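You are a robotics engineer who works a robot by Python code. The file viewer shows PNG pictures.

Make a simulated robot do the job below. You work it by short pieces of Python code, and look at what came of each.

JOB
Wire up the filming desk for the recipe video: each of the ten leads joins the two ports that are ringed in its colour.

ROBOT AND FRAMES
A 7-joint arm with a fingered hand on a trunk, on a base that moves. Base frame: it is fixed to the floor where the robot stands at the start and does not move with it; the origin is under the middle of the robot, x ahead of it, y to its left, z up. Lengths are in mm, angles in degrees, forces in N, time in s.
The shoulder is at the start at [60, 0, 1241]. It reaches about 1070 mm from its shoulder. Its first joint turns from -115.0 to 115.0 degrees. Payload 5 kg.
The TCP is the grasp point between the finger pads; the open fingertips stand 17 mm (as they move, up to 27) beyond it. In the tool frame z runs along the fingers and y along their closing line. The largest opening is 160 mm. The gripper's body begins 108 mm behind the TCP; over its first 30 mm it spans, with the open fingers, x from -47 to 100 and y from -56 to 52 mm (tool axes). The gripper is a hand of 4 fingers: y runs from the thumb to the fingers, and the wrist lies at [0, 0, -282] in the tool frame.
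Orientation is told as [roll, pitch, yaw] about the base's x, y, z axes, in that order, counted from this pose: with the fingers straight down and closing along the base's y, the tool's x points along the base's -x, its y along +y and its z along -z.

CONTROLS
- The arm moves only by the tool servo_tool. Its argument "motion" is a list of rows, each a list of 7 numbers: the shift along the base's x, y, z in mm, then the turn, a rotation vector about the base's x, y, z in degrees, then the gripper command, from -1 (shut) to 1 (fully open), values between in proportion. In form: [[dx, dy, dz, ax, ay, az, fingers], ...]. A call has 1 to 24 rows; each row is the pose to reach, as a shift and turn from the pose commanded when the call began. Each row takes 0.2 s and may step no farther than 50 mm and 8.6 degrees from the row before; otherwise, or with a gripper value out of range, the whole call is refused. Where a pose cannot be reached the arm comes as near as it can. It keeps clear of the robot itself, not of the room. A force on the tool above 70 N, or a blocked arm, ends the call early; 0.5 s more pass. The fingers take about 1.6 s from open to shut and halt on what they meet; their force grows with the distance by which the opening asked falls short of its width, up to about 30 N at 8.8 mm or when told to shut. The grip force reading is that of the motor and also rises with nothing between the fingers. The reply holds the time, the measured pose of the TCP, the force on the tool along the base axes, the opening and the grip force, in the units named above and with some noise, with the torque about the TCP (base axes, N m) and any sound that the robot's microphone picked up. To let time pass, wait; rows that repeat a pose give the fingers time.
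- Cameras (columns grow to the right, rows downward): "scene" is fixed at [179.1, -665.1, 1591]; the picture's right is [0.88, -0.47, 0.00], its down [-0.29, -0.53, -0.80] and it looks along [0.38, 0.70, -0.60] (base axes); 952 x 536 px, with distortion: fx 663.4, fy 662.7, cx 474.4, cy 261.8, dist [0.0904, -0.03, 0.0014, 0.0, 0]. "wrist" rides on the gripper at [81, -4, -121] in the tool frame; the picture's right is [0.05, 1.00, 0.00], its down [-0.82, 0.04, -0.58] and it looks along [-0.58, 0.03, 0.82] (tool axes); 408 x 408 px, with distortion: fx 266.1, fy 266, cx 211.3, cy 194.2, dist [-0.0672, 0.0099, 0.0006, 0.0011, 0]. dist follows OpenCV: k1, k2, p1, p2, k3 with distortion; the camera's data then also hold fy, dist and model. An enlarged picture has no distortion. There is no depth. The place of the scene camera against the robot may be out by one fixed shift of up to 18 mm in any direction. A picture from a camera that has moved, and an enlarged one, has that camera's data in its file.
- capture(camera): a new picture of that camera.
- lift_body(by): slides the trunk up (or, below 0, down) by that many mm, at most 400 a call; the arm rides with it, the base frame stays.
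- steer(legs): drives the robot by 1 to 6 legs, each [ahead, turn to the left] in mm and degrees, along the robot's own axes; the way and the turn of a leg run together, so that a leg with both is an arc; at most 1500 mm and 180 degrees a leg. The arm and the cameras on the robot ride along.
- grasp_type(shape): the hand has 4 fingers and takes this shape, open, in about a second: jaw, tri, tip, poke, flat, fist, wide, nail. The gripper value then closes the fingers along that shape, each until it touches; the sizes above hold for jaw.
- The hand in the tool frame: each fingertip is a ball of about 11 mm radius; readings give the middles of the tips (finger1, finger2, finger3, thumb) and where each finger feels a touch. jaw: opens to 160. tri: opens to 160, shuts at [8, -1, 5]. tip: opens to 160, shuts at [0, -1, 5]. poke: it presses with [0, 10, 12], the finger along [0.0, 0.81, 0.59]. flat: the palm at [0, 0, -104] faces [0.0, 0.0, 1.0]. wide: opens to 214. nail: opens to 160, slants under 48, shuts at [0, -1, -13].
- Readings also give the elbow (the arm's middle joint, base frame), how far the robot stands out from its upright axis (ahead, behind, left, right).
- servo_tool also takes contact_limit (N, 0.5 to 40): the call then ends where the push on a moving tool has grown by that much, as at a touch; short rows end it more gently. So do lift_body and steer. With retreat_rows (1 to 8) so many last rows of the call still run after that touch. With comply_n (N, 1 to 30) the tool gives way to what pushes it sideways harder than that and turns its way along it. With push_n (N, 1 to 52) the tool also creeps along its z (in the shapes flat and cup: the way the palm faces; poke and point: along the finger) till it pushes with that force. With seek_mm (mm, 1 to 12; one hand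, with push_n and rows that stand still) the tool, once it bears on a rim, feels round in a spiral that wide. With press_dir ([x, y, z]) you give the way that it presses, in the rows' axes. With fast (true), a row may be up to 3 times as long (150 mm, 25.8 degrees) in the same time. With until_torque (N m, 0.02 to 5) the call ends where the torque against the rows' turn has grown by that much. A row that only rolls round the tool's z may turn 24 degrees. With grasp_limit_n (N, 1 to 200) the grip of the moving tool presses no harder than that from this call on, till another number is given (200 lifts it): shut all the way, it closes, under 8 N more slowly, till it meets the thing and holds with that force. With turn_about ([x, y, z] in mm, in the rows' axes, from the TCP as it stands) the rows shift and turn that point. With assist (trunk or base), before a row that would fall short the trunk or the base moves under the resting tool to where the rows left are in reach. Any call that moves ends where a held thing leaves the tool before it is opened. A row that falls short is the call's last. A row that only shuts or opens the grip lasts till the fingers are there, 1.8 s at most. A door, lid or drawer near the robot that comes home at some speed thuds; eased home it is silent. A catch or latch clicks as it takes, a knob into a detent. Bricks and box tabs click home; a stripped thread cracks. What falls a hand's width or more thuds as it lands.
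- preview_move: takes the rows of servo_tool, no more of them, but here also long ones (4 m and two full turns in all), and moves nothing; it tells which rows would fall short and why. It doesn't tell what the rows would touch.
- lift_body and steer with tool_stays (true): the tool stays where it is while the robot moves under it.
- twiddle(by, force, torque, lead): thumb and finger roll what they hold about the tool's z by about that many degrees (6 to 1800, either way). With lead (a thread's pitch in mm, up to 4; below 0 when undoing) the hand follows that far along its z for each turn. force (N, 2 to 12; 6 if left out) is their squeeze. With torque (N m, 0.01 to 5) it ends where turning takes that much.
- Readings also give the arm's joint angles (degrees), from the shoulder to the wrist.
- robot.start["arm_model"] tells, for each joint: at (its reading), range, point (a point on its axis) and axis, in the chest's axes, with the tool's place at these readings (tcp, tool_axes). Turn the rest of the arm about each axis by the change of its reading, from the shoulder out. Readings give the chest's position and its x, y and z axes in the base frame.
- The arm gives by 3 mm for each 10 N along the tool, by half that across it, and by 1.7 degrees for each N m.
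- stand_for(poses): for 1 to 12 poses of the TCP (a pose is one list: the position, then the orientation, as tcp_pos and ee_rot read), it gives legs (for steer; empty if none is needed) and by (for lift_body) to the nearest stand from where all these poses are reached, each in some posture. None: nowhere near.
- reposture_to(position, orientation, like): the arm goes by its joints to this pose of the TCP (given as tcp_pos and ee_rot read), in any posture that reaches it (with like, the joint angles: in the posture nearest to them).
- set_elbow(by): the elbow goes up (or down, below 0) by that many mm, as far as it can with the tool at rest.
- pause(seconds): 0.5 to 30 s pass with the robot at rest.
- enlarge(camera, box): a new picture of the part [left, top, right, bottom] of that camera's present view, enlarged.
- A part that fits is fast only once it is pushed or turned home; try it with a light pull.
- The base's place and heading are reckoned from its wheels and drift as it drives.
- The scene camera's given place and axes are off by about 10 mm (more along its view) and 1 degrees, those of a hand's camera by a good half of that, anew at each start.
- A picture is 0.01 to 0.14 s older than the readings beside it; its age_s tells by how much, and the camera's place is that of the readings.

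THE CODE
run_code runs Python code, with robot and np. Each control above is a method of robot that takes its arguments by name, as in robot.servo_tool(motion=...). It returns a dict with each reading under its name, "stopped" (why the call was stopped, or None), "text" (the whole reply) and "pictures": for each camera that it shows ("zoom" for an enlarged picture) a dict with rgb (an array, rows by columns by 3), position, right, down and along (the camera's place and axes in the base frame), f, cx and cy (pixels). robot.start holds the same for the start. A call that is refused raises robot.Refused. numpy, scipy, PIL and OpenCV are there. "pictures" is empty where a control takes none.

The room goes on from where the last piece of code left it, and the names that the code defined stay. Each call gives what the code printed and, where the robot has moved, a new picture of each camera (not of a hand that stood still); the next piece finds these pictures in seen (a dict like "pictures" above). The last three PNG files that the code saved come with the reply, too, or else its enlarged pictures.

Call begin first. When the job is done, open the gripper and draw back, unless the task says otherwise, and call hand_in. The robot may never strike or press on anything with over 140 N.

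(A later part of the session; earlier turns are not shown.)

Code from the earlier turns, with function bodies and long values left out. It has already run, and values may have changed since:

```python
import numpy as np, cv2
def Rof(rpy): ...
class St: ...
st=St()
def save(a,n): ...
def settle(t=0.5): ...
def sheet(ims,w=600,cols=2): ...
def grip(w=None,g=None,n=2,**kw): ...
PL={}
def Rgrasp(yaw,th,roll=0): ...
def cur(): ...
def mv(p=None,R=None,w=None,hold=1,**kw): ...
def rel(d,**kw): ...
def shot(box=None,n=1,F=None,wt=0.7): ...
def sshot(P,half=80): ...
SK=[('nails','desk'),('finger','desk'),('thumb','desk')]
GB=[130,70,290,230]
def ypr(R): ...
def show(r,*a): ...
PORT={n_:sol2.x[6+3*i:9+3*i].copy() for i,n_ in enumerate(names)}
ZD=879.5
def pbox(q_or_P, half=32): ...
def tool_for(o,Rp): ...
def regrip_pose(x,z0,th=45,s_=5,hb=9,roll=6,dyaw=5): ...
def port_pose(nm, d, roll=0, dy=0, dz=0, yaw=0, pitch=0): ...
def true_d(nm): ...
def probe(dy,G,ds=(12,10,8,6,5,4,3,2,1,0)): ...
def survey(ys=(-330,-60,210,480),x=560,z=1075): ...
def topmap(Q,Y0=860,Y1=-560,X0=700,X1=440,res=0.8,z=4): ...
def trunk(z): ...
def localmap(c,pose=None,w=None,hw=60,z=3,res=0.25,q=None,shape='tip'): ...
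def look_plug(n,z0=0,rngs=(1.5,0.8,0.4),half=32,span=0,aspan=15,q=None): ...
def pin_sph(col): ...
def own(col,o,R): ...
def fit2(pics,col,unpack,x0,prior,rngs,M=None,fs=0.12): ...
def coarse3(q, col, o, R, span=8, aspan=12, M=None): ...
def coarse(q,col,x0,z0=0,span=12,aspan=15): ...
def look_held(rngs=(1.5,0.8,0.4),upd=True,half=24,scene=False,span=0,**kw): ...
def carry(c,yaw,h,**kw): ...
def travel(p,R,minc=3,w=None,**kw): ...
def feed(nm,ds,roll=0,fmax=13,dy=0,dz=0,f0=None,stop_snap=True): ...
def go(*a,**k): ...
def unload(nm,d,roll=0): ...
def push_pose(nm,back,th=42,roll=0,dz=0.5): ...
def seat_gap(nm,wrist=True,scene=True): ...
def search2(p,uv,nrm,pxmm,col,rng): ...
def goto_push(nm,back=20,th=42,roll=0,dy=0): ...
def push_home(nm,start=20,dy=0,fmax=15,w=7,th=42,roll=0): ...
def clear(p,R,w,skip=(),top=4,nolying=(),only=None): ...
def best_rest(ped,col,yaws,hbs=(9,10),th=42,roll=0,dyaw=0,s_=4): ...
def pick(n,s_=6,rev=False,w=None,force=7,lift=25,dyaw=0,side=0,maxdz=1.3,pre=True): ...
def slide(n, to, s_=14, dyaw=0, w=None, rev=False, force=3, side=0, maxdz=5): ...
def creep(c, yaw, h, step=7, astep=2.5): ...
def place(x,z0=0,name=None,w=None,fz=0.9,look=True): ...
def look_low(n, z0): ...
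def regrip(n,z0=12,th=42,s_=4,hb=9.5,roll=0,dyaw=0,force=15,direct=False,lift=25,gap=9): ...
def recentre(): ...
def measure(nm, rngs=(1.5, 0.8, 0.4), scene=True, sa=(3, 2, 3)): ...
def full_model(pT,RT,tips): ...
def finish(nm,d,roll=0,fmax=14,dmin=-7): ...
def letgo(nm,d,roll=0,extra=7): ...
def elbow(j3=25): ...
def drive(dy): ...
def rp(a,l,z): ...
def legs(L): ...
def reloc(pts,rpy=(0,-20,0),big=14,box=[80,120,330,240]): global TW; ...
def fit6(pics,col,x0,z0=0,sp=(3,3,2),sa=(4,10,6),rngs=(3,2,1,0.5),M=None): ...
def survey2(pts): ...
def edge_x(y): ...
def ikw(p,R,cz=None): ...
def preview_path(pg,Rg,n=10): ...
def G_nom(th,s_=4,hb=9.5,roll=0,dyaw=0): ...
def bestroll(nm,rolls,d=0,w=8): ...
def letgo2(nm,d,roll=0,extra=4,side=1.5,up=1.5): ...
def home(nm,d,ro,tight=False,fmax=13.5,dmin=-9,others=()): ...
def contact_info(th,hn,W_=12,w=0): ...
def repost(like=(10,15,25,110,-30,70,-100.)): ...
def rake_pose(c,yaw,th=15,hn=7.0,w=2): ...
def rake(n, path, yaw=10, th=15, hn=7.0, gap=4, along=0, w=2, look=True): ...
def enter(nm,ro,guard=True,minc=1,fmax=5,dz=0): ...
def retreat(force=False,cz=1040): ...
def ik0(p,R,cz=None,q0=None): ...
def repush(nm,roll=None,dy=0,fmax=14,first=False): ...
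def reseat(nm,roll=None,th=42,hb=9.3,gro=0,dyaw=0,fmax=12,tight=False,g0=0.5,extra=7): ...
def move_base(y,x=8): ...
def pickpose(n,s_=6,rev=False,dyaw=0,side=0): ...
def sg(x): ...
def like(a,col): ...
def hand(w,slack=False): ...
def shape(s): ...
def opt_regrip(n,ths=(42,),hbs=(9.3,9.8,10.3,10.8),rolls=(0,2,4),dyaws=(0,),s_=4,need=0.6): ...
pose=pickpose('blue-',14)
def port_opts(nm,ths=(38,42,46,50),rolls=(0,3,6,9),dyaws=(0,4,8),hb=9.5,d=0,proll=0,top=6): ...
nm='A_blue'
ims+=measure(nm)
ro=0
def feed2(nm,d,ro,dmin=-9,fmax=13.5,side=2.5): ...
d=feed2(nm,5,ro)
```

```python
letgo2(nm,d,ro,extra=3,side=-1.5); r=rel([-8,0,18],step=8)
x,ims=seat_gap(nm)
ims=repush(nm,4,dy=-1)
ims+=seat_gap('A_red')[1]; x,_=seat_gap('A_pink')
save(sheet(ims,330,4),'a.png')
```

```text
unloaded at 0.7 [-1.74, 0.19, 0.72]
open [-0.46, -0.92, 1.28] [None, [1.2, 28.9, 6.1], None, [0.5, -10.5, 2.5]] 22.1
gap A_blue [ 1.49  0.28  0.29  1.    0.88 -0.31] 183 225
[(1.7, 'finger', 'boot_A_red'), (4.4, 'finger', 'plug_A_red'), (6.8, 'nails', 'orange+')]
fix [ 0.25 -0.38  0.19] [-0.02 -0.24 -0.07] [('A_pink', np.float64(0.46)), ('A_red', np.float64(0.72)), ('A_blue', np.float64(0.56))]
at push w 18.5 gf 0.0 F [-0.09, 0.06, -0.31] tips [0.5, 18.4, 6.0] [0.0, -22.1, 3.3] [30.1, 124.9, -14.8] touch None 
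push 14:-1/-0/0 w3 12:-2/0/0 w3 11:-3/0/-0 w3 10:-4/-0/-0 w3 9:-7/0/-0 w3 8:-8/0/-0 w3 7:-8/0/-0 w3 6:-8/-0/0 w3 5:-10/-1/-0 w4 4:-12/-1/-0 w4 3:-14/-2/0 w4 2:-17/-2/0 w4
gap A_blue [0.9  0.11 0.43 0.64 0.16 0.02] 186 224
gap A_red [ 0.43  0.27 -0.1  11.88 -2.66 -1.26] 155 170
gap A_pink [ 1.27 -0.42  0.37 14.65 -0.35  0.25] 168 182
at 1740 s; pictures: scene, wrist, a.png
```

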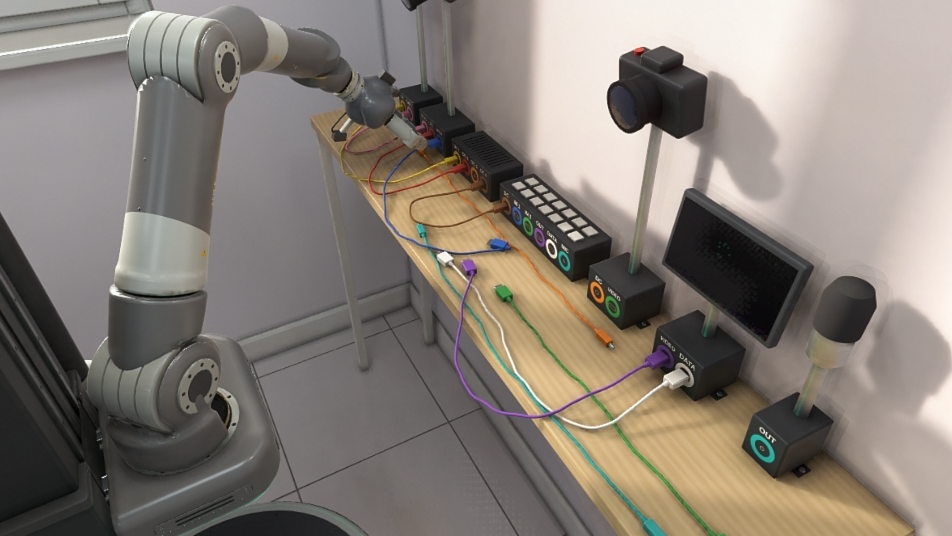

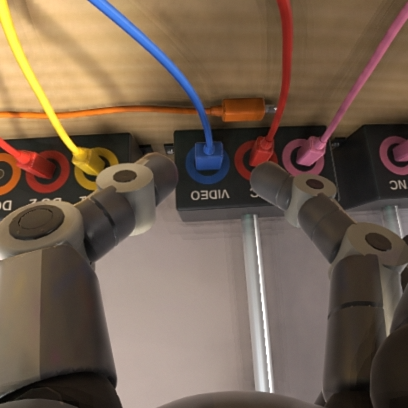

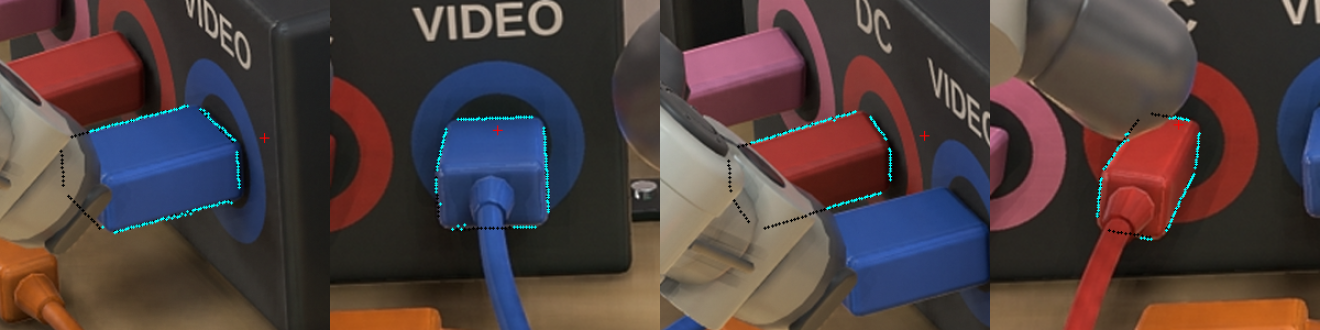

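```python
def check(nms,y=None,x=575,z=985,th=22):
    y=np.mean([PORT[n][1] for n in nms]) if y is None else y
    r=travel([x,y,z],Rof([0,-th,0]),w=110,guard=False); settle(0.5); ims=[]; out={}
    for n in nms:
        g,im=seat_gap(n); ims+=im; out[n]=g
    return ims
ims=check(['A_pink','A_red','A_blue'])
save(sheet(ims,300,6),'a.png')
```

```text
gap A_pink [ 0.21  0.08  0.04 15.09 -0.17  0.35] 214 215
gap A_red [ 0.42  0.26 -0.13 13.09 -2.66 -1.27] 216 220
gap A_blue [0.14 0.27 0.17 0.85 0.82 0.34] 196 257
at 1742 s; pictures: scene, wrist, a.png
```

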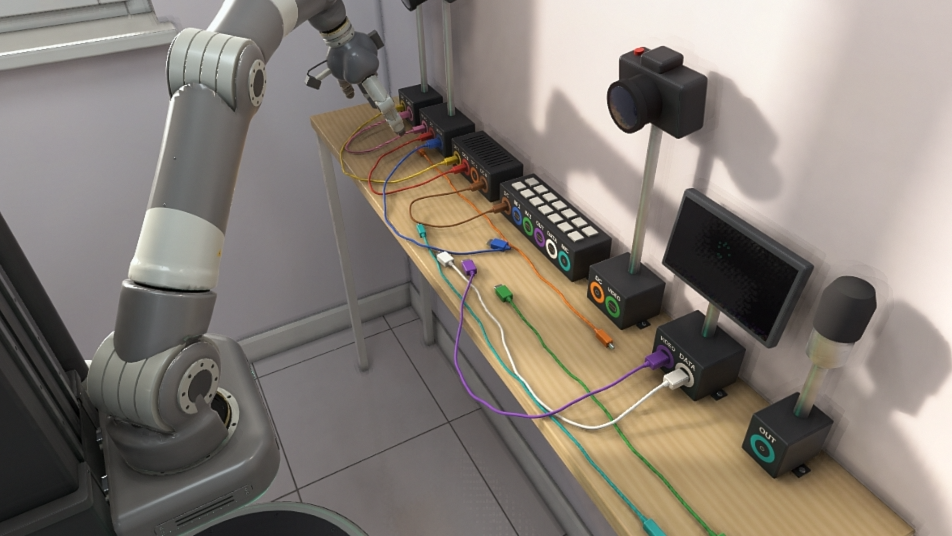

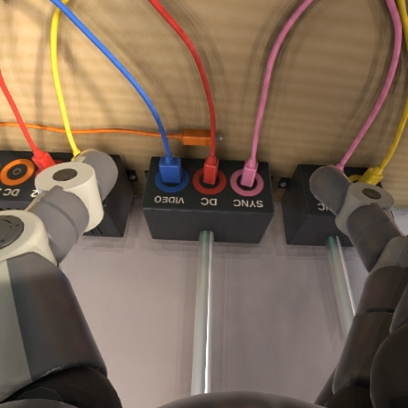

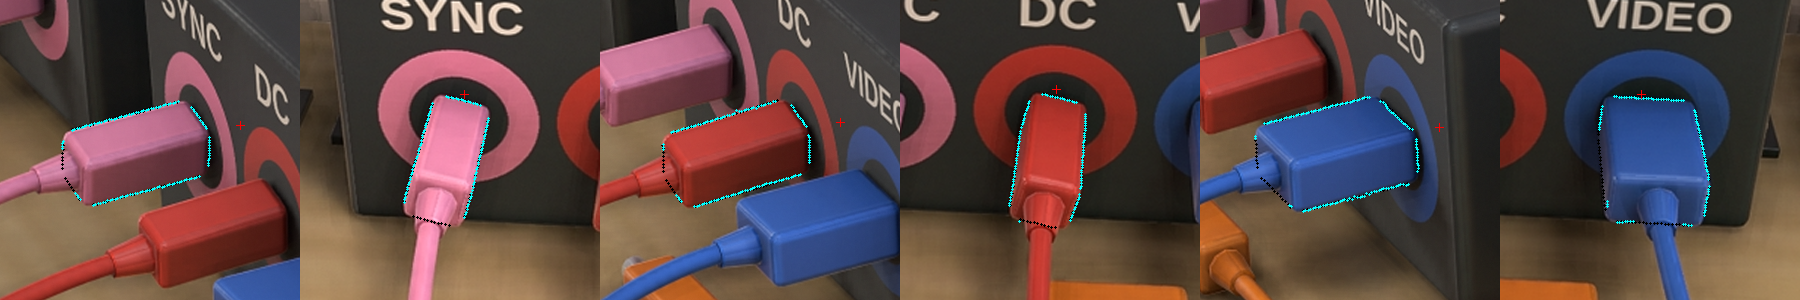

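```python
r=travel([560,350,1030],Rof([0,-15,0]),w=110,guard=False); trunk(1040)
r=travel([585,140,990],Rof([0,-5,0]),w=110,guard=False); print(r['joint angles'])
q=shot(pbox([580,140,ZD],110),n=2)
PL['blue+'],i_=look_plug('blue+',span=14,aspan=20,q=q)
for n in ('white+','purple+','green+','teal+'): PL[n],_=look_plug(n,span=5,q=q)
save(localmap([575,145],q=q,hw=100,res=0.3),'a.png')
```

```text
[-0.8, 14.2, 11.6, 102.1, -23.7, 69.1, -93.4]
look blue+ [624.37 148.44 124.14] d [  9.37  -1.56 -25.86] 67 115 0.7955596446990967
look white+ [523.13 158.24  98.03] d [-0.    0.32 -0.38] 148 148 0.935583233833313
look purple+ [548.54 117.42  80.54] d [-0.56  0.73 -1.7 ] 143 144 0.9893788695335388
look green+ [566.8   29.69  89.15] d [ 0.25 -0.37  0.31] 53 124 0.4967939853668213
look teal+ [524.14 250.77  75.04] d [ 3.54 -6.12 -5.  ] 0 119 6.28749274866891e-11
at 1749 s; pictures: scene, wrist, a.png
```

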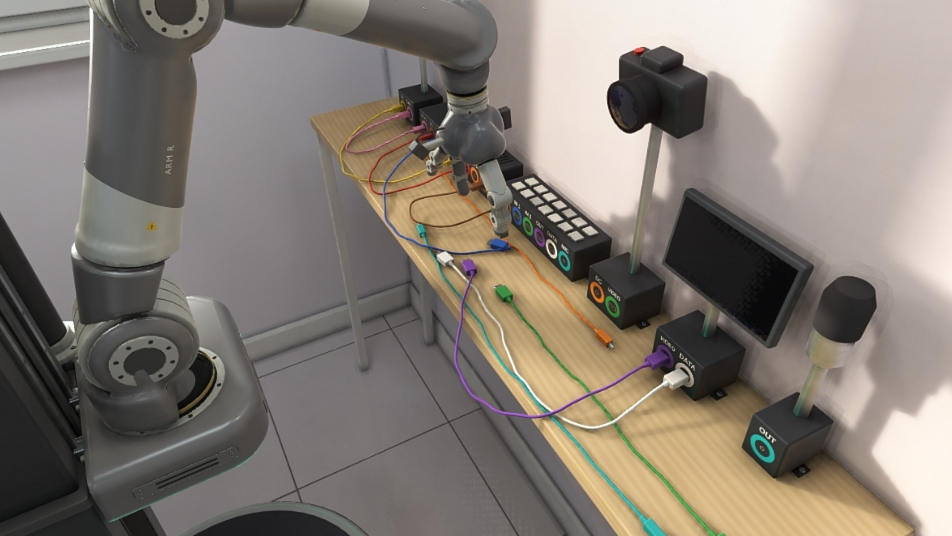

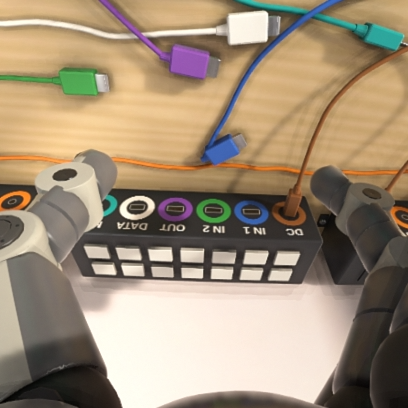

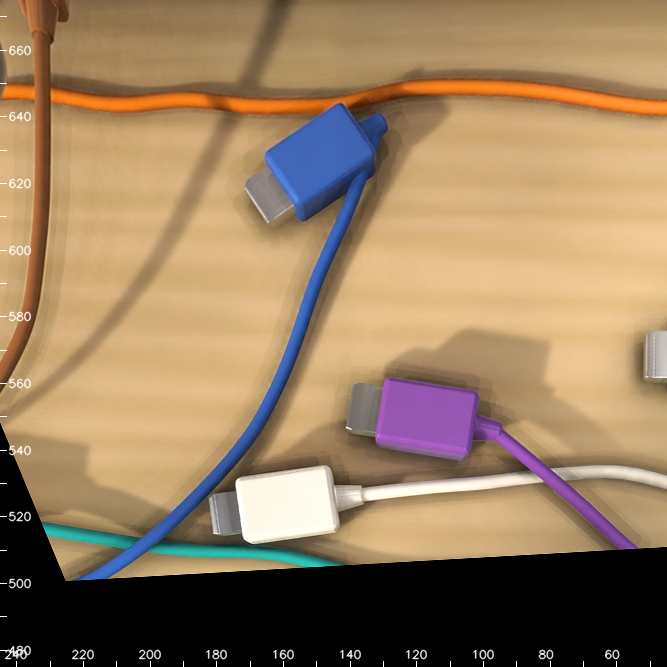

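```python
PL['teal+']=np.array([520.6,256.9,80.]); PL['green+']=np.array([566.7,30,89.]); PL['blue+']=np.array([624,148.5,124.])
r=travel([625,150,965],Rgrasp(0,15,-2.3),w=14); r=grip(3.5); st.w=3.5
ims=rake('blue+',[(622,147,0),(608,145,0),(594,143,-3)],yaw=0,hn=6.5,along=1,gap=3,w=3.5)
q=shot(pbox([595,145,ZD],60)); PL['blue+']=np.array([592,146,90.]); PL['blue+'],i_=look_plug('blue+',span=8,aspan=30,q=q)
pose=pickpose('blue+',16); print(clear(*pose,27,SK,nolying=['blue+'],top=3))
ims.append(localmap(PL['blue+'],pose,(27,19),q=q,hw=50,res=0.25))
save(sheet(ims+[i_['im']],330,5),'a.png')
```

```text
[(-2.5, 'idleF', 'P'), (6.5, 'nails', 'desk'), (10.8, 'idleF', 'S')]
Traceback (most recent call last):
  File "code188", line 3, in <module>
    ims=rake('blue+',[(622,147,0),(608,145,0),(594,143,-3)],yaw=0,hn=6.5,along=1,gap=3,w=3.5)
  File "code127", line 9, in rake
    r=travel(p+[0,0,25],R,w=w); r=mv(p+[0,0,6],R,step=6); r=mv(p,R,step=3,hold=2); show(r,'rake down')
  File "code52", line 8, in travel
    if c[0]<min(minc,c0-0.5): raise RuntimeError('path %s at %.2f'%(c,t))
                              ^^^^^^^^^^^^^^^^^^^^^^^^^^^^^^^^^^^^^^^^^^^
RuntimeError: path (0.2, 'idleF', 'P') at 1.00
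at 1753 s; pictures: scene, wrist
```

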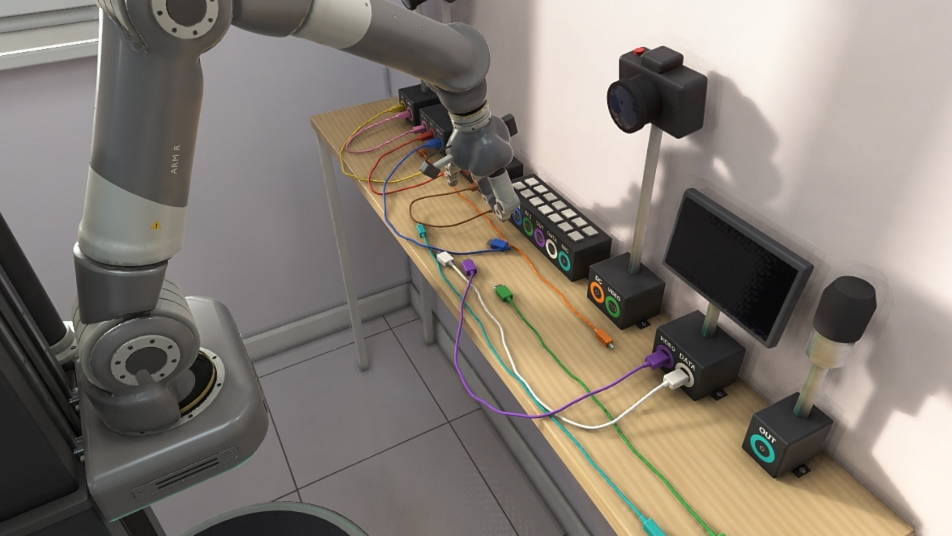

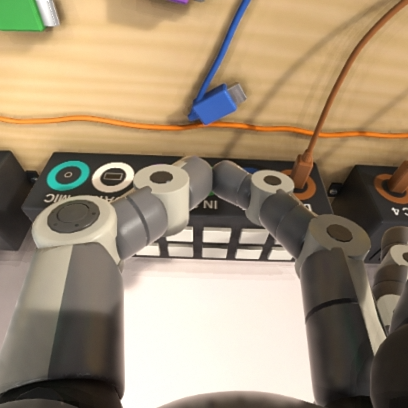

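```python
print(st.last['fingertips'],st.last['finger_force'])
r=grip(14); r=grip(3.8); st.w=3.8; r=settle(0.5); print(r['fingertips'],r['finger_force'])
ims=rake('blue+',[(622,147,5),(608,145,0),(594,143,-4)],yaw=7,hn=6.3,along=4,gap=3,w=3.8)
q=shot(pbox([595,145,ZD],60)); PL['blue+']=np.array([592,146,90.]); PL['blue+'],i_=look_plug('blue+',span=8,aspan=30,q=q)
pose=pickpose('blue+',16); print(clear(*pose,27,SK,nolying=['blue+'],top=3))
ims.append(localmap(PL['blue+'],pose,(27,19),q=q,hw=50,res=0.25))
save(sheet(ims+[i_['im']],330,5),'a.png')
```

```text
[[29.7, 119.2, -10.1], [0.0, 7.7, 5.3], [-30.7, 118.9, -9.6], [-0.6, -13.0, 2.5]] 0.0
[[29.3, 123.1, -12.7], [-0.3, 12.4, 6.5], [-29.9, 123.2, -12.1], [-0.1, -14.6, 4.7]] 0.1
[(6.3, 'nails', 'desk'), (9.5, 'idleF', 'plug_P_brown'), (11.0, 'thumb', 'desk')]
rake down w 4.4 gf 0.1 F [-0.27, -0.25, 0.11] tips [-0.3, 12.4, 6.5] [-0.1, -14.6, 4.7] [29.3, 123.1, -12.7] touch None 
rake 622 147 [0.21, 0.11, 0.92] [None, None, None, [8.1, -13.1, 13.8]]
rake 608 145 [-0.02, -0.04, 0.34] None
rake 594 143 [1.24, 0.07, 1.32] [None, None, None, [7.2, -11.6, 12.7]]
look blue+ [588.97 148.65 107.35] d [-3.03  2.65 17.35] 101 118 0.8803762793540955
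[(-1.1, 'finger', 'purple+pin'), (0.8, 'nails', 'purple+pin'), (4.0, 'finger', 'purple+')]
at 1765 s; pictures: scene, wrist, a.png
```

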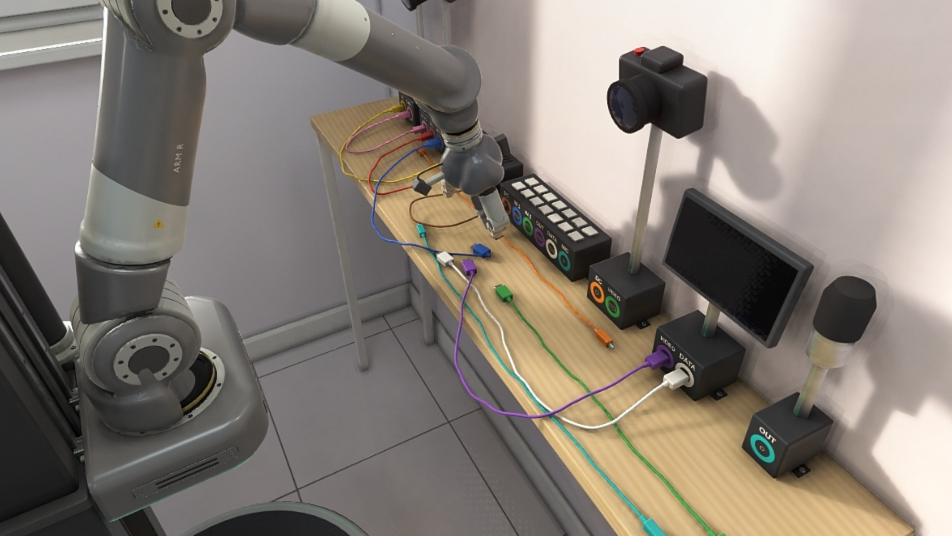

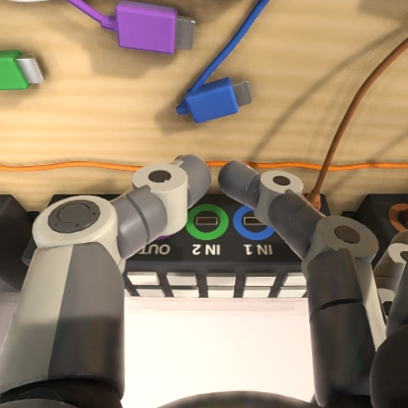

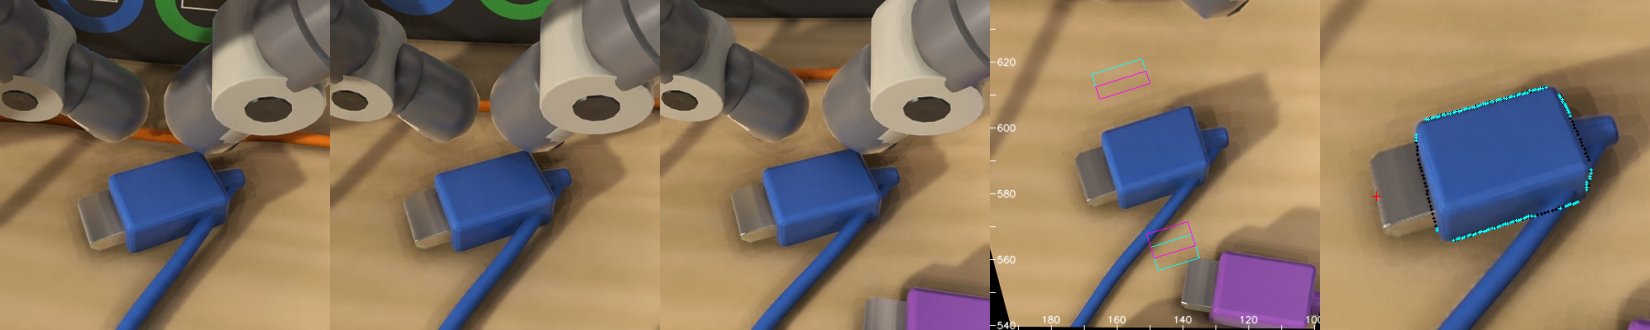

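```python
def nudge(pts,yaw=0,th=15,hn=6.5,w=3.8,part='thumb',n=None):
    # pts: places of the middle of one nail (world x,y); goes down at the first, then through the others
    st.n=n or ''; st.slack=False; R=Rgrasp(yaw,th,-2.3); N=hand(w)['nails']; X=N[:,:3]@R.T; z=hn-(X[:,2]-N[:,3]).min(); c=(X[8:13] if part=='thumb' else X[:5]).mean(0)*[1,1,0]
    P=[np.array([a,b,ZD+z])-c for a,b in pts]; print(clear(P[0],R,w,top=3))
    r=travel(P[0]+[0,0,25],R); r=mv(P[0]+[0,0,6],R,step=6); r=mv(P[0],R,step=3,hold=2); show(r,'down')
    if np.linalg.norm(r['mean force'])>2: raise RuntimeError('touch')
    for p in P[1:]:
        r=mv(p,R,step=4,hold=2); print(r['mean force'],r.get('touch'))
        if np.linalg.norm(r['mean force'])>4: break
    d=P[-2]-P[-1]; r=rel(3*d/np.linalg.norm(d),step=2); r=rel([0,0,28],step=8)
nudge([(562,161),(580,161),(592,160)],n='blue+')
q=shot(pbox([595,145,ZD],60)); PL['blue+']=np.array([602,147,60.]); PL['blue+'],i_=look_plug('blue+',span=10,aspan=30,q=q)
pose=pickpose('blue+',14); print(clear(*pose,27,SK,nolying=['blue+'],top=3))
save(sheet([localmap(PL['blue+'],pose,(27,19),q=q,hw=50,res=0.25),i_['im']],400,3),'a.png')
```

```text
[(6.5, 'nails', 'desk'), (7.0, 'nails', 'blue+'), (8.0, 'nails', 'blue+pin')]
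down w 4.4 gf 0.0 F [0.29, -0.33, -0.29] tips [-0.3, 12.4, 6.5] [-0.3, -14.1, 4.1] [29.3, 123.1, -12.7] touch None 
[-0.3, 0.22, 0.78] [None, None, None, [-1.0, -19.2, 17.6]]
[-1.09, 0.84, 3.05] [None, None, None, [3.5, -17.5, 16.9]]
look blue+ [598.08 144.47  99.64] d [-3.92 -2.53 39.64] 98 119 0.6955010294914246
[(3.6, 'finger', 'purple+pin'), (5.1, 'finger', 'purple+'), (5.2, 'thumb', 'S')]
at 1773 s; pictures: scene, wrist, a.png
```

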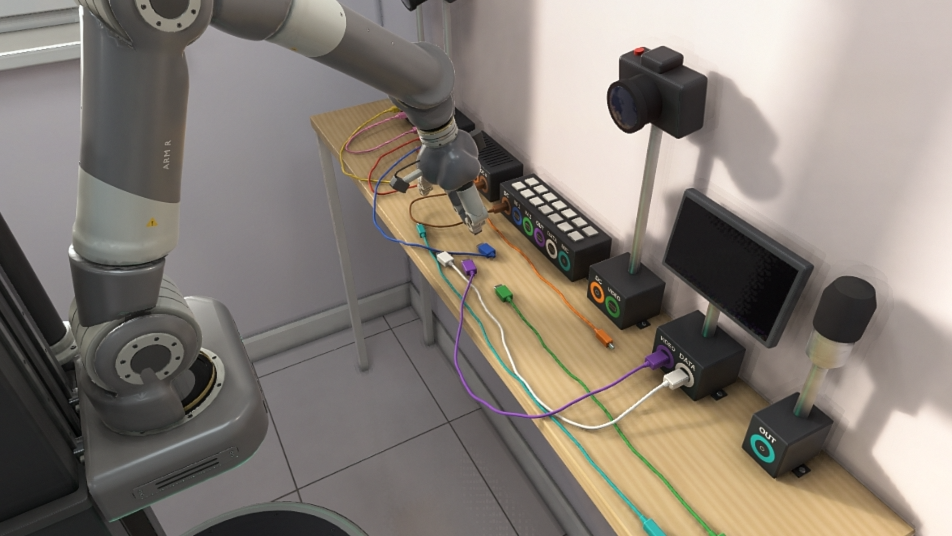

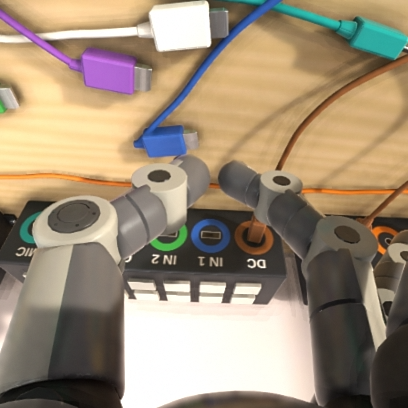

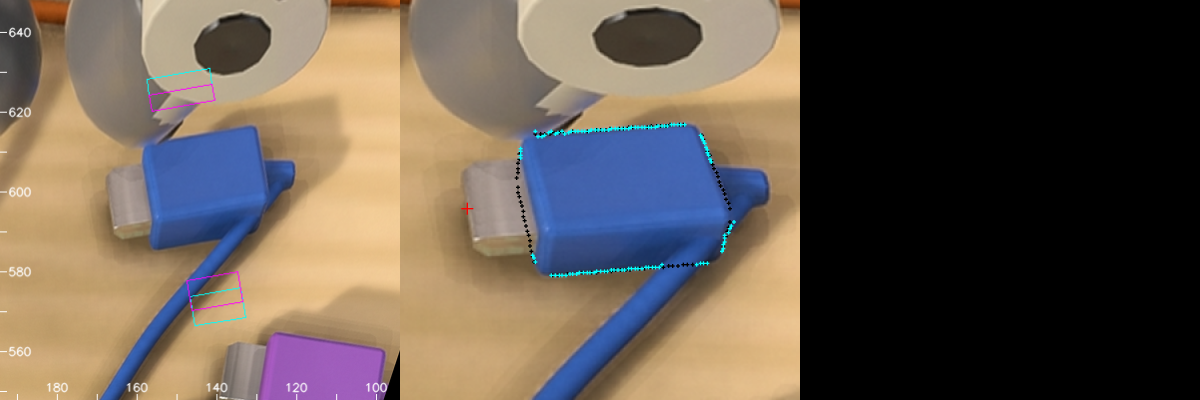

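```python
import inspect
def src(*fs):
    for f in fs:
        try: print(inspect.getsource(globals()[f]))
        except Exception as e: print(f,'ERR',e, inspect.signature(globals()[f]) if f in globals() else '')
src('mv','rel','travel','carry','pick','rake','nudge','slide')
```

```text
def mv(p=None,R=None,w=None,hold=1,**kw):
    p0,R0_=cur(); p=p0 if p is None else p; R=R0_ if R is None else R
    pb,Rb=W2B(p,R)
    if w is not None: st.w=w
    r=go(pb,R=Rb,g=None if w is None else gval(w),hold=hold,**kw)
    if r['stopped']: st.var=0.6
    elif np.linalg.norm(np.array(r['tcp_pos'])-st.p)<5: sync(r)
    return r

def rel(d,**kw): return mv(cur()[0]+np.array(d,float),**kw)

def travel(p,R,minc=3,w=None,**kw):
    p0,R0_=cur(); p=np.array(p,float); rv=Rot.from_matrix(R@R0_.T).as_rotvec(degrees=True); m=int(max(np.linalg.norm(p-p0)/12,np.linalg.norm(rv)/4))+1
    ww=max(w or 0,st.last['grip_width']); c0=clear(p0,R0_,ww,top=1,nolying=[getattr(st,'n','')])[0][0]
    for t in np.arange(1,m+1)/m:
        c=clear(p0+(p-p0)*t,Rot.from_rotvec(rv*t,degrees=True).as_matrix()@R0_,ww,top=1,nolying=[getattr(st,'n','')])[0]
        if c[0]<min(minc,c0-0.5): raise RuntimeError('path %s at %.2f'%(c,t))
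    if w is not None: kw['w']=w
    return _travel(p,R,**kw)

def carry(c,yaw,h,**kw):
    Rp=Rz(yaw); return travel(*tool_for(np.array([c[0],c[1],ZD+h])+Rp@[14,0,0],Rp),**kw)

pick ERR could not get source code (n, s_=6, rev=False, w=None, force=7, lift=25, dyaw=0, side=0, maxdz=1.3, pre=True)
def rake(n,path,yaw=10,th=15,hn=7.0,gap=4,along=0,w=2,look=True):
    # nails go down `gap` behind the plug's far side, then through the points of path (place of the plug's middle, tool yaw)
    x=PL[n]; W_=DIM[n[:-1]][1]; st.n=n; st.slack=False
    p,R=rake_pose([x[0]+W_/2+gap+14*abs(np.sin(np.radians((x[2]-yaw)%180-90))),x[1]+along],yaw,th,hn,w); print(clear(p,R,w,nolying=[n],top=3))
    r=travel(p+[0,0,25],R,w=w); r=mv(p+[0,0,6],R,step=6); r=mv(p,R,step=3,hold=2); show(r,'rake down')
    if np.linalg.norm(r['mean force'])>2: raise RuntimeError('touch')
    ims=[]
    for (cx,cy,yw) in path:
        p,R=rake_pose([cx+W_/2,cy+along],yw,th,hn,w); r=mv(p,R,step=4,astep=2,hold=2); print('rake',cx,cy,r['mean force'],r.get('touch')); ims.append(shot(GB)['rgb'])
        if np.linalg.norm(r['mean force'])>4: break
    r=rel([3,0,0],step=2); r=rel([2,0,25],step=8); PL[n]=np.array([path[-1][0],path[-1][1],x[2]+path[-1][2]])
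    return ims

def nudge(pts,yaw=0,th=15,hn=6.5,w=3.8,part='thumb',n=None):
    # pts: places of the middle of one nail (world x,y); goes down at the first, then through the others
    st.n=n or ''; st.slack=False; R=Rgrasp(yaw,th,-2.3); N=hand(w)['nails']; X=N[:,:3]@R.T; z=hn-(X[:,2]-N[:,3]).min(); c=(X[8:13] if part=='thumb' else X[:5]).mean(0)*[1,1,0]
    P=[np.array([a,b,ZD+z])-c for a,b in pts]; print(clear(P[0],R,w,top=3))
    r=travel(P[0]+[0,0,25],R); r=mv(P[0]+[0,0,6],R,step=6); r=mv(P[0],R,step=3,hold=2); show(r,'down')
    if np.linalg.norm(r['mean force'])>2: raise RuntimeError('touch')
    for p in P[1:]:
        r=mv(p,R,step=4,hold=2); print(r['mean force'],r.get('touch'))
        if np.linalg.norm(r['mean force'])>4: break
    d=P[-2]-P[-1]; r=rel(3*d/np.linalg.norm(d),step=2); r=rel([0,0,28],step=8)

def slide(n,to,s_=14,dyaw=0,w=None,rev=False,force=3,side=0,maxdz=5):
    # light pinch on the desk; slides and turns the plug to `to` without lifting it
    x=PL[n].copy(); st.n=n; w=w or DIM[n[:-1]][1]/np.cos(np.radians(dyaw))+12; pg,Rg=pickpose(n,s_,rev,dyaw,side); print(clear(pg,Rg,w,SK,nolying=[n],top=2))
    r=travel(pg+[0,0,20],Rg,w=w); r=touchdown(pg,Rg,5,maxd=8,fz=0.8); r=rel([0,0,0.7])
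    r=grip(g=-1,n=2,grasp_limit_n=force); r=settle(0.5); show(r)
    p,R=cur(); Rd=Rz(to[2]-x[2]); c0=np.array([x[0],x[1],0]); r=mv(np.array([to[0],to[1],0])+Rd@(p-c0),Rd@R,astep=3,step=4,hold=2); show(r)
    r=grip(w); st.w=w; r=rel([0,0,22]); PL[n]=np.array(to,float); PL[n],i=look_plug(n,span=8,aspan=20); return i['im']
at 1773 s; pictures: none, as the robot has not moved
```

```python
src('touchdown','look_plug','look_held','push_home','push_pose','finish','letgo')
print(cur()[0],st.last['joint angles'],st.last['grip_width'])
r=travel([560,150,990],Rof([0,-8,0]),w=120); settle(0.5)
PL['blue+'],info=look_plug('blue+',span=4,aspan=10)
q=shot(pbox([575,140,ZD],80),n=2)
ims=[localmap([575,140],pickpose('blue+',s_),(31,19),q=q,hw=70,res=0.25) for s_ in (8,14)]
save(sheet(ims,560,2),'a.png'); print(PL['blue+'])
```

```text
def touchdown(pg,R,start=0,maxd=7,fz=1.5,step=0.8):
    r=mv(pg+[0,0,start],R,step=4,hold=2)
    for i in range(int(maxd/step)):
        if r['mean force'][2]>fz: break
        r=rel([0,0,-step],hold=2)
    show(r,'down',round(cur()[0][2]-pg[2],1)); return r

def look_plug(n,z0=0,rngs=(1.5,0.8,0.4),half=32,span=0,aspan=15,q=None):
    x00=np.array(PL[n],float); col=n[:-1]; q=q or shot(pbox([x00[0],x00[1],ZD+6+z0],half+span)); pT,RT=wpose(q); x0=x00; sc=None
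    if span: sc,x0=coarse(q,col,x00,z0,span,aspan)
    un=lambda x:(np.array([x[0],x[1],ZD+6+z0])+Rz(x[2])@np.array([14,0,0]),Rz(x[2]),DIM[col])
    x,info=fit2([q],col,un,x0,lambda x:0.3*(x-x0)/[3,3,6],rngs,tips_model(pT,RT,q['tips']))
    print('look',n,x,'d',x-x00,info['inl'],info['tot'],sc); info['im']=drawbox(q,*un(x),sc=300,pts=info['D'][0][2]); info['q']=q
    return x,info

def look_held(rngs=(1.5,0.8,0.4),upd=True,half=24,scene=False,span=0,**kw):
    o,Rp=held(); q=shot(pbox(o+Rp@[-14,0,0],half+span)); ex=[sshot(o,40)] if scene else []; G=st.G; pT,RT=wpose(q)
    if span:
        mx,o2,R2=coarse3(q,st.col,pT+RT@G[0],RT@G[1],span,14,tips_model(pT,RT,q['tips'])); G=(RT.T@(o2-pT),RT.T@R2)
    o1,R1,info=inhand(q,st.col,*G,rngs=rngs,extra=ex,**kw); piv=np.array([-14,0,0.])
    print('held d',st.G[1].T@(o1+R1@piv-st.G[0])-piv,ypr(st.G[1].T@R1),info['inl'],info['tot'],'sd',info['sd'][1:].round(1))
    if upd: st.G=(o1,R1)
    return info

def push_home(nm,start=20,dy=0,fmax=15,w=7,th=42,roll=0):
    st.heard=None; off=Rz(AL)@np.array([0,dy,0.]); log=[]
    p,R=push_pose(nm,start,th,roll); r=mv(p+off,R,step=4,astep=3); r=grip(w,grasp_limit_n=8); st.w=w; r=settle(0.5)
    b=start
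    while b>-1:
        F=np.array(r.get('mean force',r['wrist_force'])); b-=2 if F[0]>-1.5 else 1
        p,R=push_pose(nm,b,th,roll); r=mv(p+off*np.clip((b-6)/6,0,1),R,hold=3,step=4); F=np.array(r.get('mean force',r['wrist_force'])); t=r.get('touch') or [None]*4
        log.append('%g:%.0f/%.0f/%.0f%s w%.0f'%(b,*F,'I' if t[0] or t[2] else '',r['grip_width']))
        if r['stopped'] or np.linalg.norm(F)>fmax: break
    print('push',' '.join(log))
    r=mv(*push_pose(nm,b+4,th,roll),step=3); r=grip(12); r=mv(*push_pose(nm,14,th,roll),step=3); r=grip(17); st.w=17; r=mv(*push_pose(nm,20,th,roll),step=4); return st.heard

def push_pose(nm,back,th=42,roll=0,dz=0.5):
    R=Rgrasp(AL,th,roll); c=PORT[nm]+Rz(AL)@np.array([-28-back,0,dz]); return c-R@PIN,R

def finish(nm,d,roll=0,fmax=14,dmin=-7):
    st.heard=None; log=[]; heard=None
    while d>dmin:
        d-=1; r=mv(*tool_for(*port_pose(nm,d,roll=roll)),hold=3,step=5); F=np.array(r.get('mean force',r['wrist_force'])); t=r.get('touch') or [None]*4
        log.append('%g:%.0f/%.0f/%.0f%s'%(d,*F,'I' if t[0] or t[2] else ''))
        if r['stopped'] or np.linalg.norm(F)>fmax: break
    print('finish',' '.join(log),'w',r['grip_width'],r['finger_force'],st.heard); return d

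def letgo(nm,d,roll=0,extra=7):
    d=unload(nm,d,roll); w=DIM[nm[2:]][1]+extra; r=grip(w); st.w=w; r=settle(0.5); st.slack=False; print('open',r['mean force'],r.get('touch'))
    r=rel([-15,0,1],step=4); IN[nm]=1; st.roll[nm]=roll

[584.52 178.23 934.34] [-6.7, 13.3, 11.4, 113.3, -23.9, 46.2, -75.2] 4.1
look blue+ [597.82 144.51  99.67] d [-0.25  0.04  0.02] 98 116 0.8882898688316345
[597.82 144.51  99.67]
at 1775 s; pictures: scene, wrist, a.png
```

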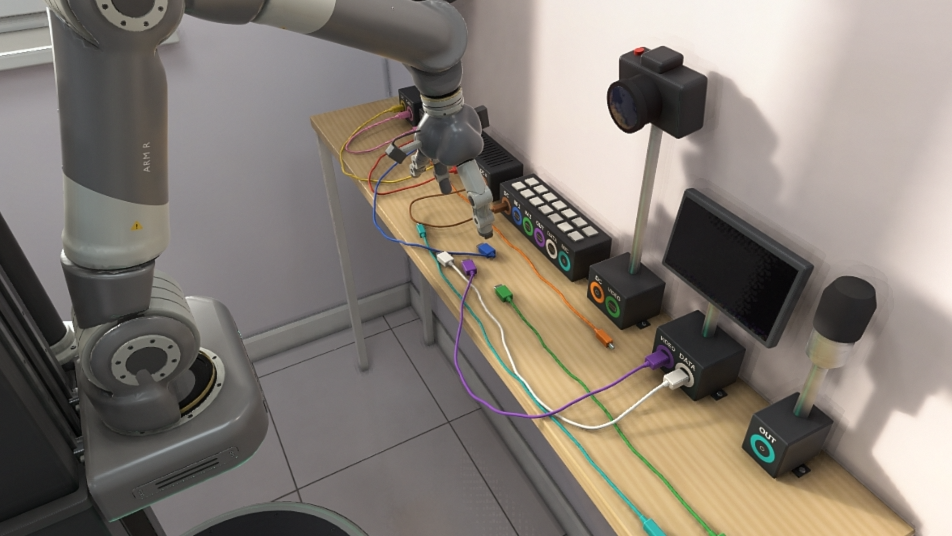

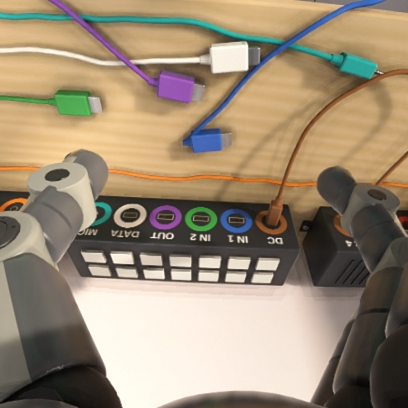

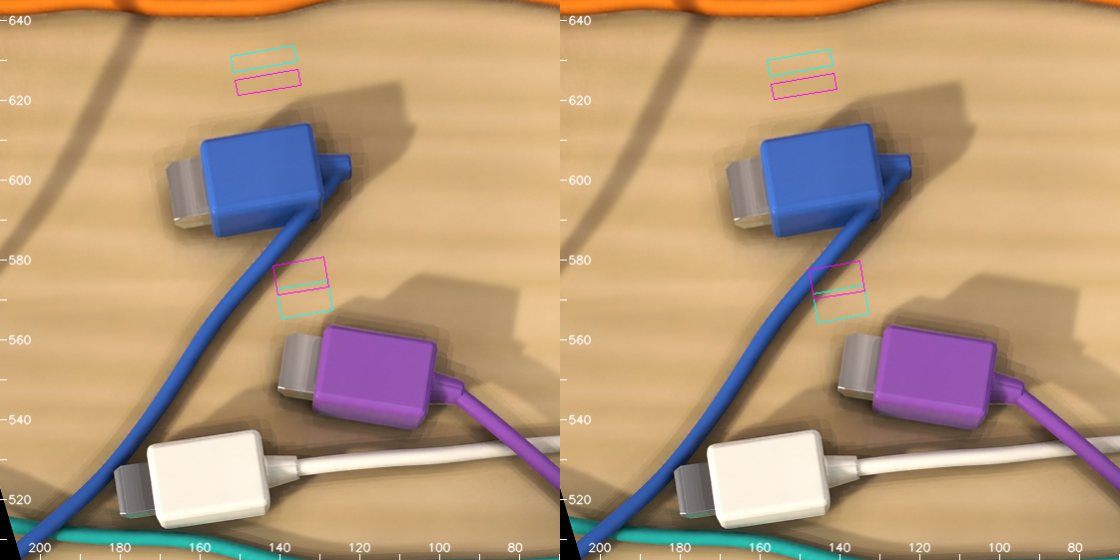

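```python
pg,Rg=pickpose('blue+',8)
print(clear(pg,Rg,31,SK,nolying=['blue+'],top=3)); print(ik0(pg,Rg,1040))
ims=pick('blue+',s_=8,w=30)
save(sheet(ims+[shot(GB)['rgb']],400,3),'a.png'); print(st.last['joint angles'],st.last['grip_width'])
```

```text
[(1.3, 'finger', 'purple+'), (3.3, 'finger', 'purple+pin'), (3.8, 'thumb', 'S')]
([35, 41, 63, 100, -62, 76, -168], np.float64(0.03))
[(1.6, 'finger', 'purple+'), (3.6, 'finger', 'purple+pin')]
Traceback (most recent call last):
  File "code196", line 3, in <module>
    ims=pick('blue+',s_=8,w=30)
  File "code52", line 8, in travel
    if c[0]<min(minc,c0-0.5): raise RuntimeError('path %s at %.2f'%(c,t))
                              ^^^^^^^^^^^^^^^^^^^^^^^^^^^^^^^^^^^^^^^^^^^
RuntimeError: path (-0.7, 'thumb', 'S') at 0.80
at 1775 s; pictures: none, as the robot has not moved
```

```python
r=grip(30); st.w=30; settle(0.5)
r=travel(pg+[-10,0,75],Rg,w=30,guard=False); print(r['joint angles'])
ims=pick('blue+',s_=8,w=30)
save(sheet(ims+[shot(GB)['rgb']],400,3),'a.png'); print(st.last['joint angles'],st.last['grip_width'])
```

```text
[42.8, 41.0, 76.5, 97.7, -67.5, 89.6, -172.7]
[(1.6, 'finger', 'purple+'), (3.6, 'finger', 'purple+pin')]
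look blue+ [596.92 144.41  99.88] d [-0.9  -0.1   0.21] 106 135 0.8806942701339722
down 0.2 w 29.2 gf 0.0 F [-0.04, 0.07, 1.8] tips [-0.2, 24.8, 5.9] [-0.5, -28.8, 4.0] [30.1, 125.8, -14.9] touch [None, None, None, [2.7, -31.1, 18.7]] 
shut w 13.3 gf 6.8 F [-0.14, 0.02, 2.29] tips [0.0, 14.8, 5.8] [0.3, -21.2, 5.0] [30.4, 107.2, -2.5] touch [None, [-0.1, 8.4, 8.2], None, [0.5, -13.3, 8.4]] 
lifted w 13.4 7.1 [0.18, -0.26, -0.13]
held d [-0.28 -2.08 -0.03] [-0.65 -0.01  1.42] 50 80 sd [0.2 0.8 1.5 2.2 0.8]
[40.3, 45.2, 72.7, 99.4, -69.8, 84.3, -168.8] 13.4
at 1792 s; pictures: scene, wrist, a.png
```

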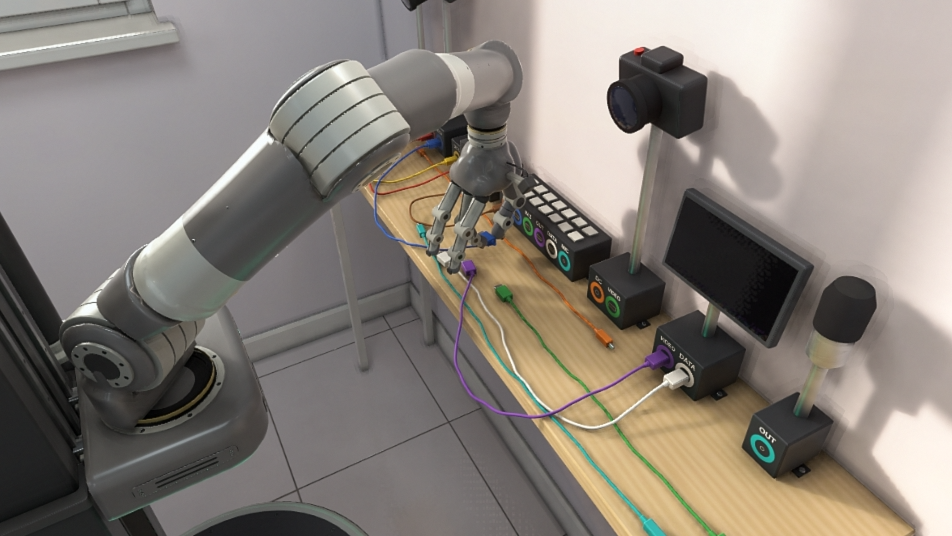

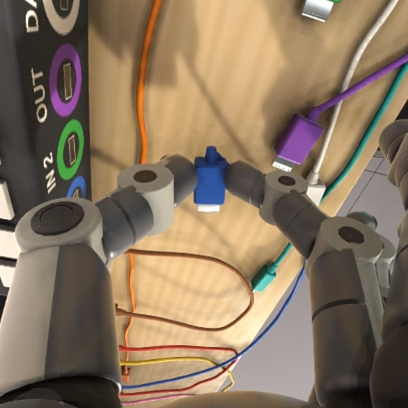

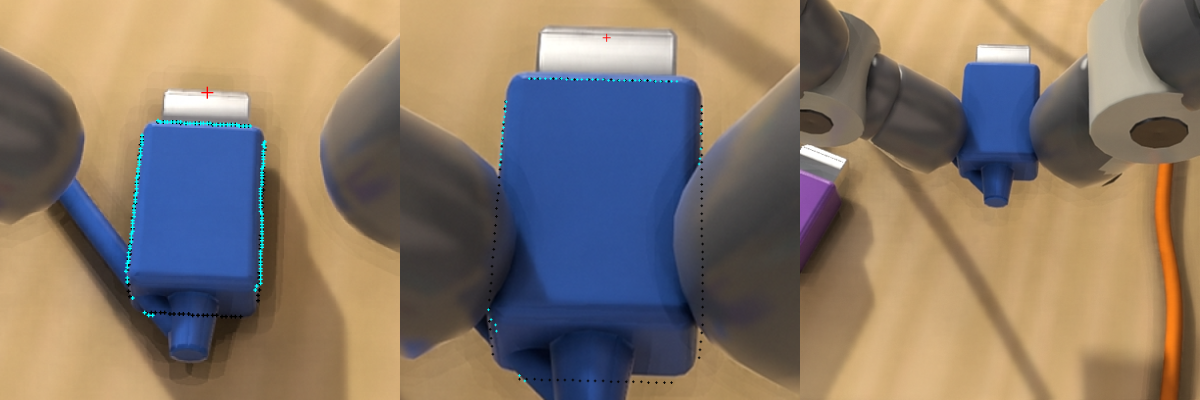

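```python
r=creep([585,140],60,40); r=creep([570,130],10,42); r=creep([556,122],-40,42)
print(st.last['joint angles'])
info=look_held()
out=best_rest('purple+','blue',[-30,-40,-50,-60],hbs=(9.5,10.3),roll=6,dyaw=6)
for o_ in out[:8]: print(np.round(o_[0],1),o_[1:5],o_[5].round(1),o_[6])
save(sheet(info['im']+[shot(GB)['rgb'],sshot([550,120,ZD+20],90)['rgb']],500,3),'a.png')
```

```text
creep [585, 140] w 13.4 6.7 [-0.3, 0.0, -0.9]
creep [570, 130] w 13.4 7.7 [-0.5, 0.1, -0.8]
creep [556, 122] w 13.4 6.8 [-0.1, 0.7, -0.3]
[38.8, 27.2, 60.4, 107.6, -47.1, 71.9, -34.5]
held d [ 0.64  0.11 -0.1 ] [-0.15 -0.62 -0.75] 77 80 sd [0.1 0.7 1.3 1.3 0.5]
4.0 (-60, 10.3, 0, np.float64(-2.0)) [546.8 116.4 -60. ] (4.0, 'nails', 'purple+')
3.9 (-60, 10.3, -1.5, np.float64(0.0)) [547.8 118.7 -60. ] (3.9, 'thumb', 'purple+')
3.8 (-60, 10.3, -3, np.float64(0.0)) [547. 120. -60.] (3.8, 'nails', 'purple+pin')
3.5 (-60, 10.3, -1.5, np.float64(-2.0)) [546.1 117.7 -60. ] (3.5, 'nails', 'purple+pin')
3.4 (-60, 9.5, 0, np.float64(-2.0)) [546.8 116.4 -60. ] (3.4, 'nails', 'purple+pin')
3.4 (-60, 9.5, -1.5, np.float64(0.0)) [547.8 118.7 -60. ] (3.4, 'thumb', 'purple+')
3.4 (-60, 10.3, -3, np.float64(2.0)) [548.8 121.  -60. ] (3.4, 'thumb', 'purple+')
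3.1 (-60, 9.5, -3, np.float64(0.0)) [547. 120. -60.] (3.1, 'nails', 'purple+pin')
at 1806 s; pictures: scene, wrist, a.png
```

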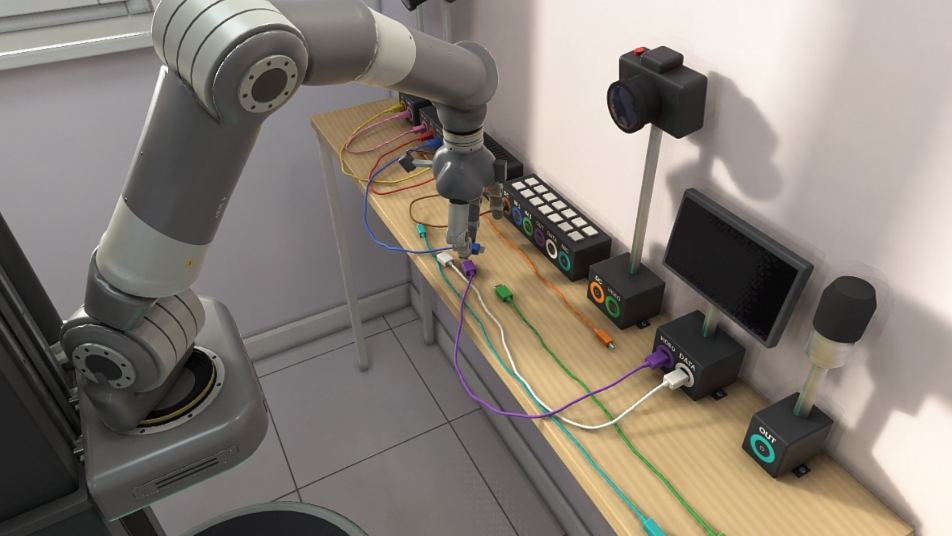

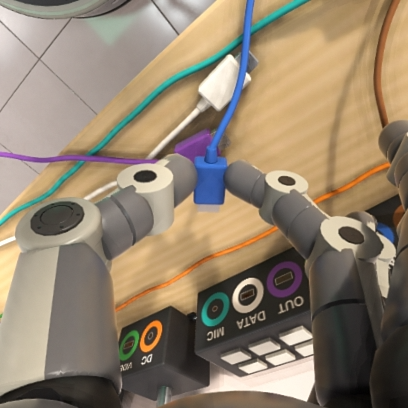

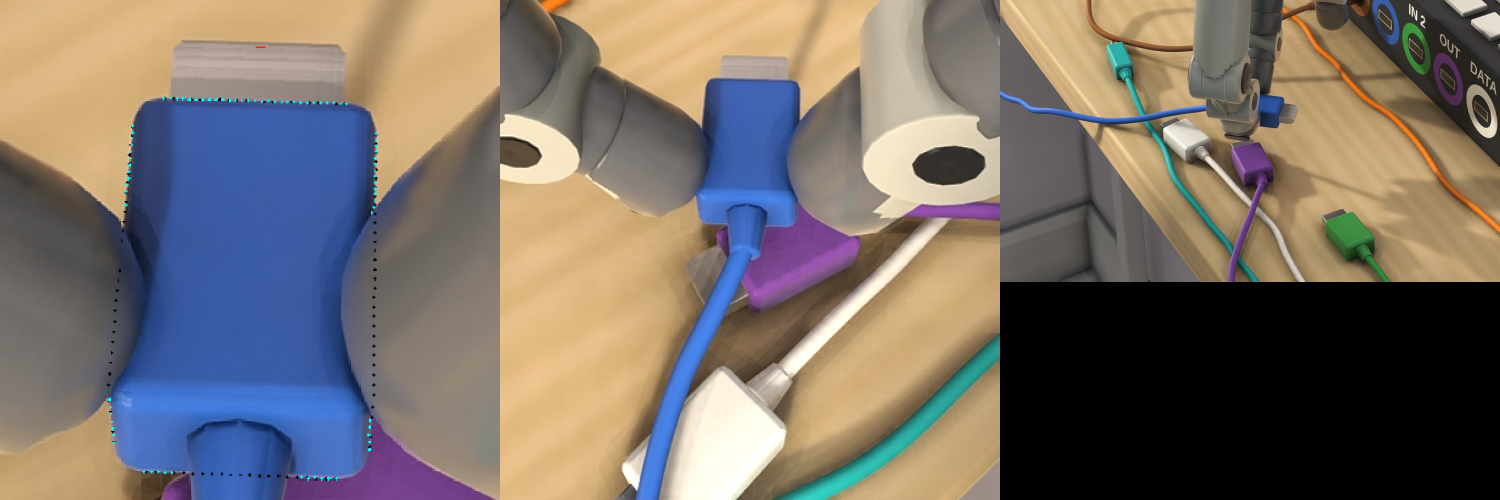

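```python
x=[547.0,117.0,-60]
pg,Rg=regrip_pose(np.array(x),12,42,4,9.8,6,6)
print(ik0(pg,Rg,1040),ik0(pg,Rg,960)); print(clear(pg,Rg,28,top=4))
r=creep([547,117],-60,34)
ims=place(x,12,name='blue+')
save(sheet(ims+[shot(GB)['rgb'],sshot([550,120,ZD+15],60)['rgb']],400,4),'a.png'); print(PL['blue+'])
```

```text
([19, 27, 60, 127, -101, 81, 35], np.float64(0.0)) ([22, 12, 60, 123, -84, 75, 22], np.float64(0.0))
[(2.4, 'nails', 'desk'), (4.0, 'idleR', 'boot_S_brown'), (6.8, 'finger', 'purple+pin'), (6.9, 'thumb', 'purple+')]
Traceback (most recent call last):
  File "code199", line 4, in <module>
    r=creep([547,117],-60,34)
  File "code67", line 5, in creep
    r=travel(pt,Rt,step=step,astep=astep,minc=1.5); print('creep',c,'w',r['grip_width'],r['finger_force'],r['wrist_force']); return r
  File "code52", line 8, in travel
    if c[0]<min(minc,c0-0.5): raise RuntimeError('path %s at %.2f'%(c,t))
                              ^^^^^^^^^^^^^^^^^^^^^^^^^^^^^^^^^^^^^^^^^^^
RuntimeError: path (0.2, 'idleF', 'S') at 0.80
at 1806 s; pictures: none, as the robot has not moved
```

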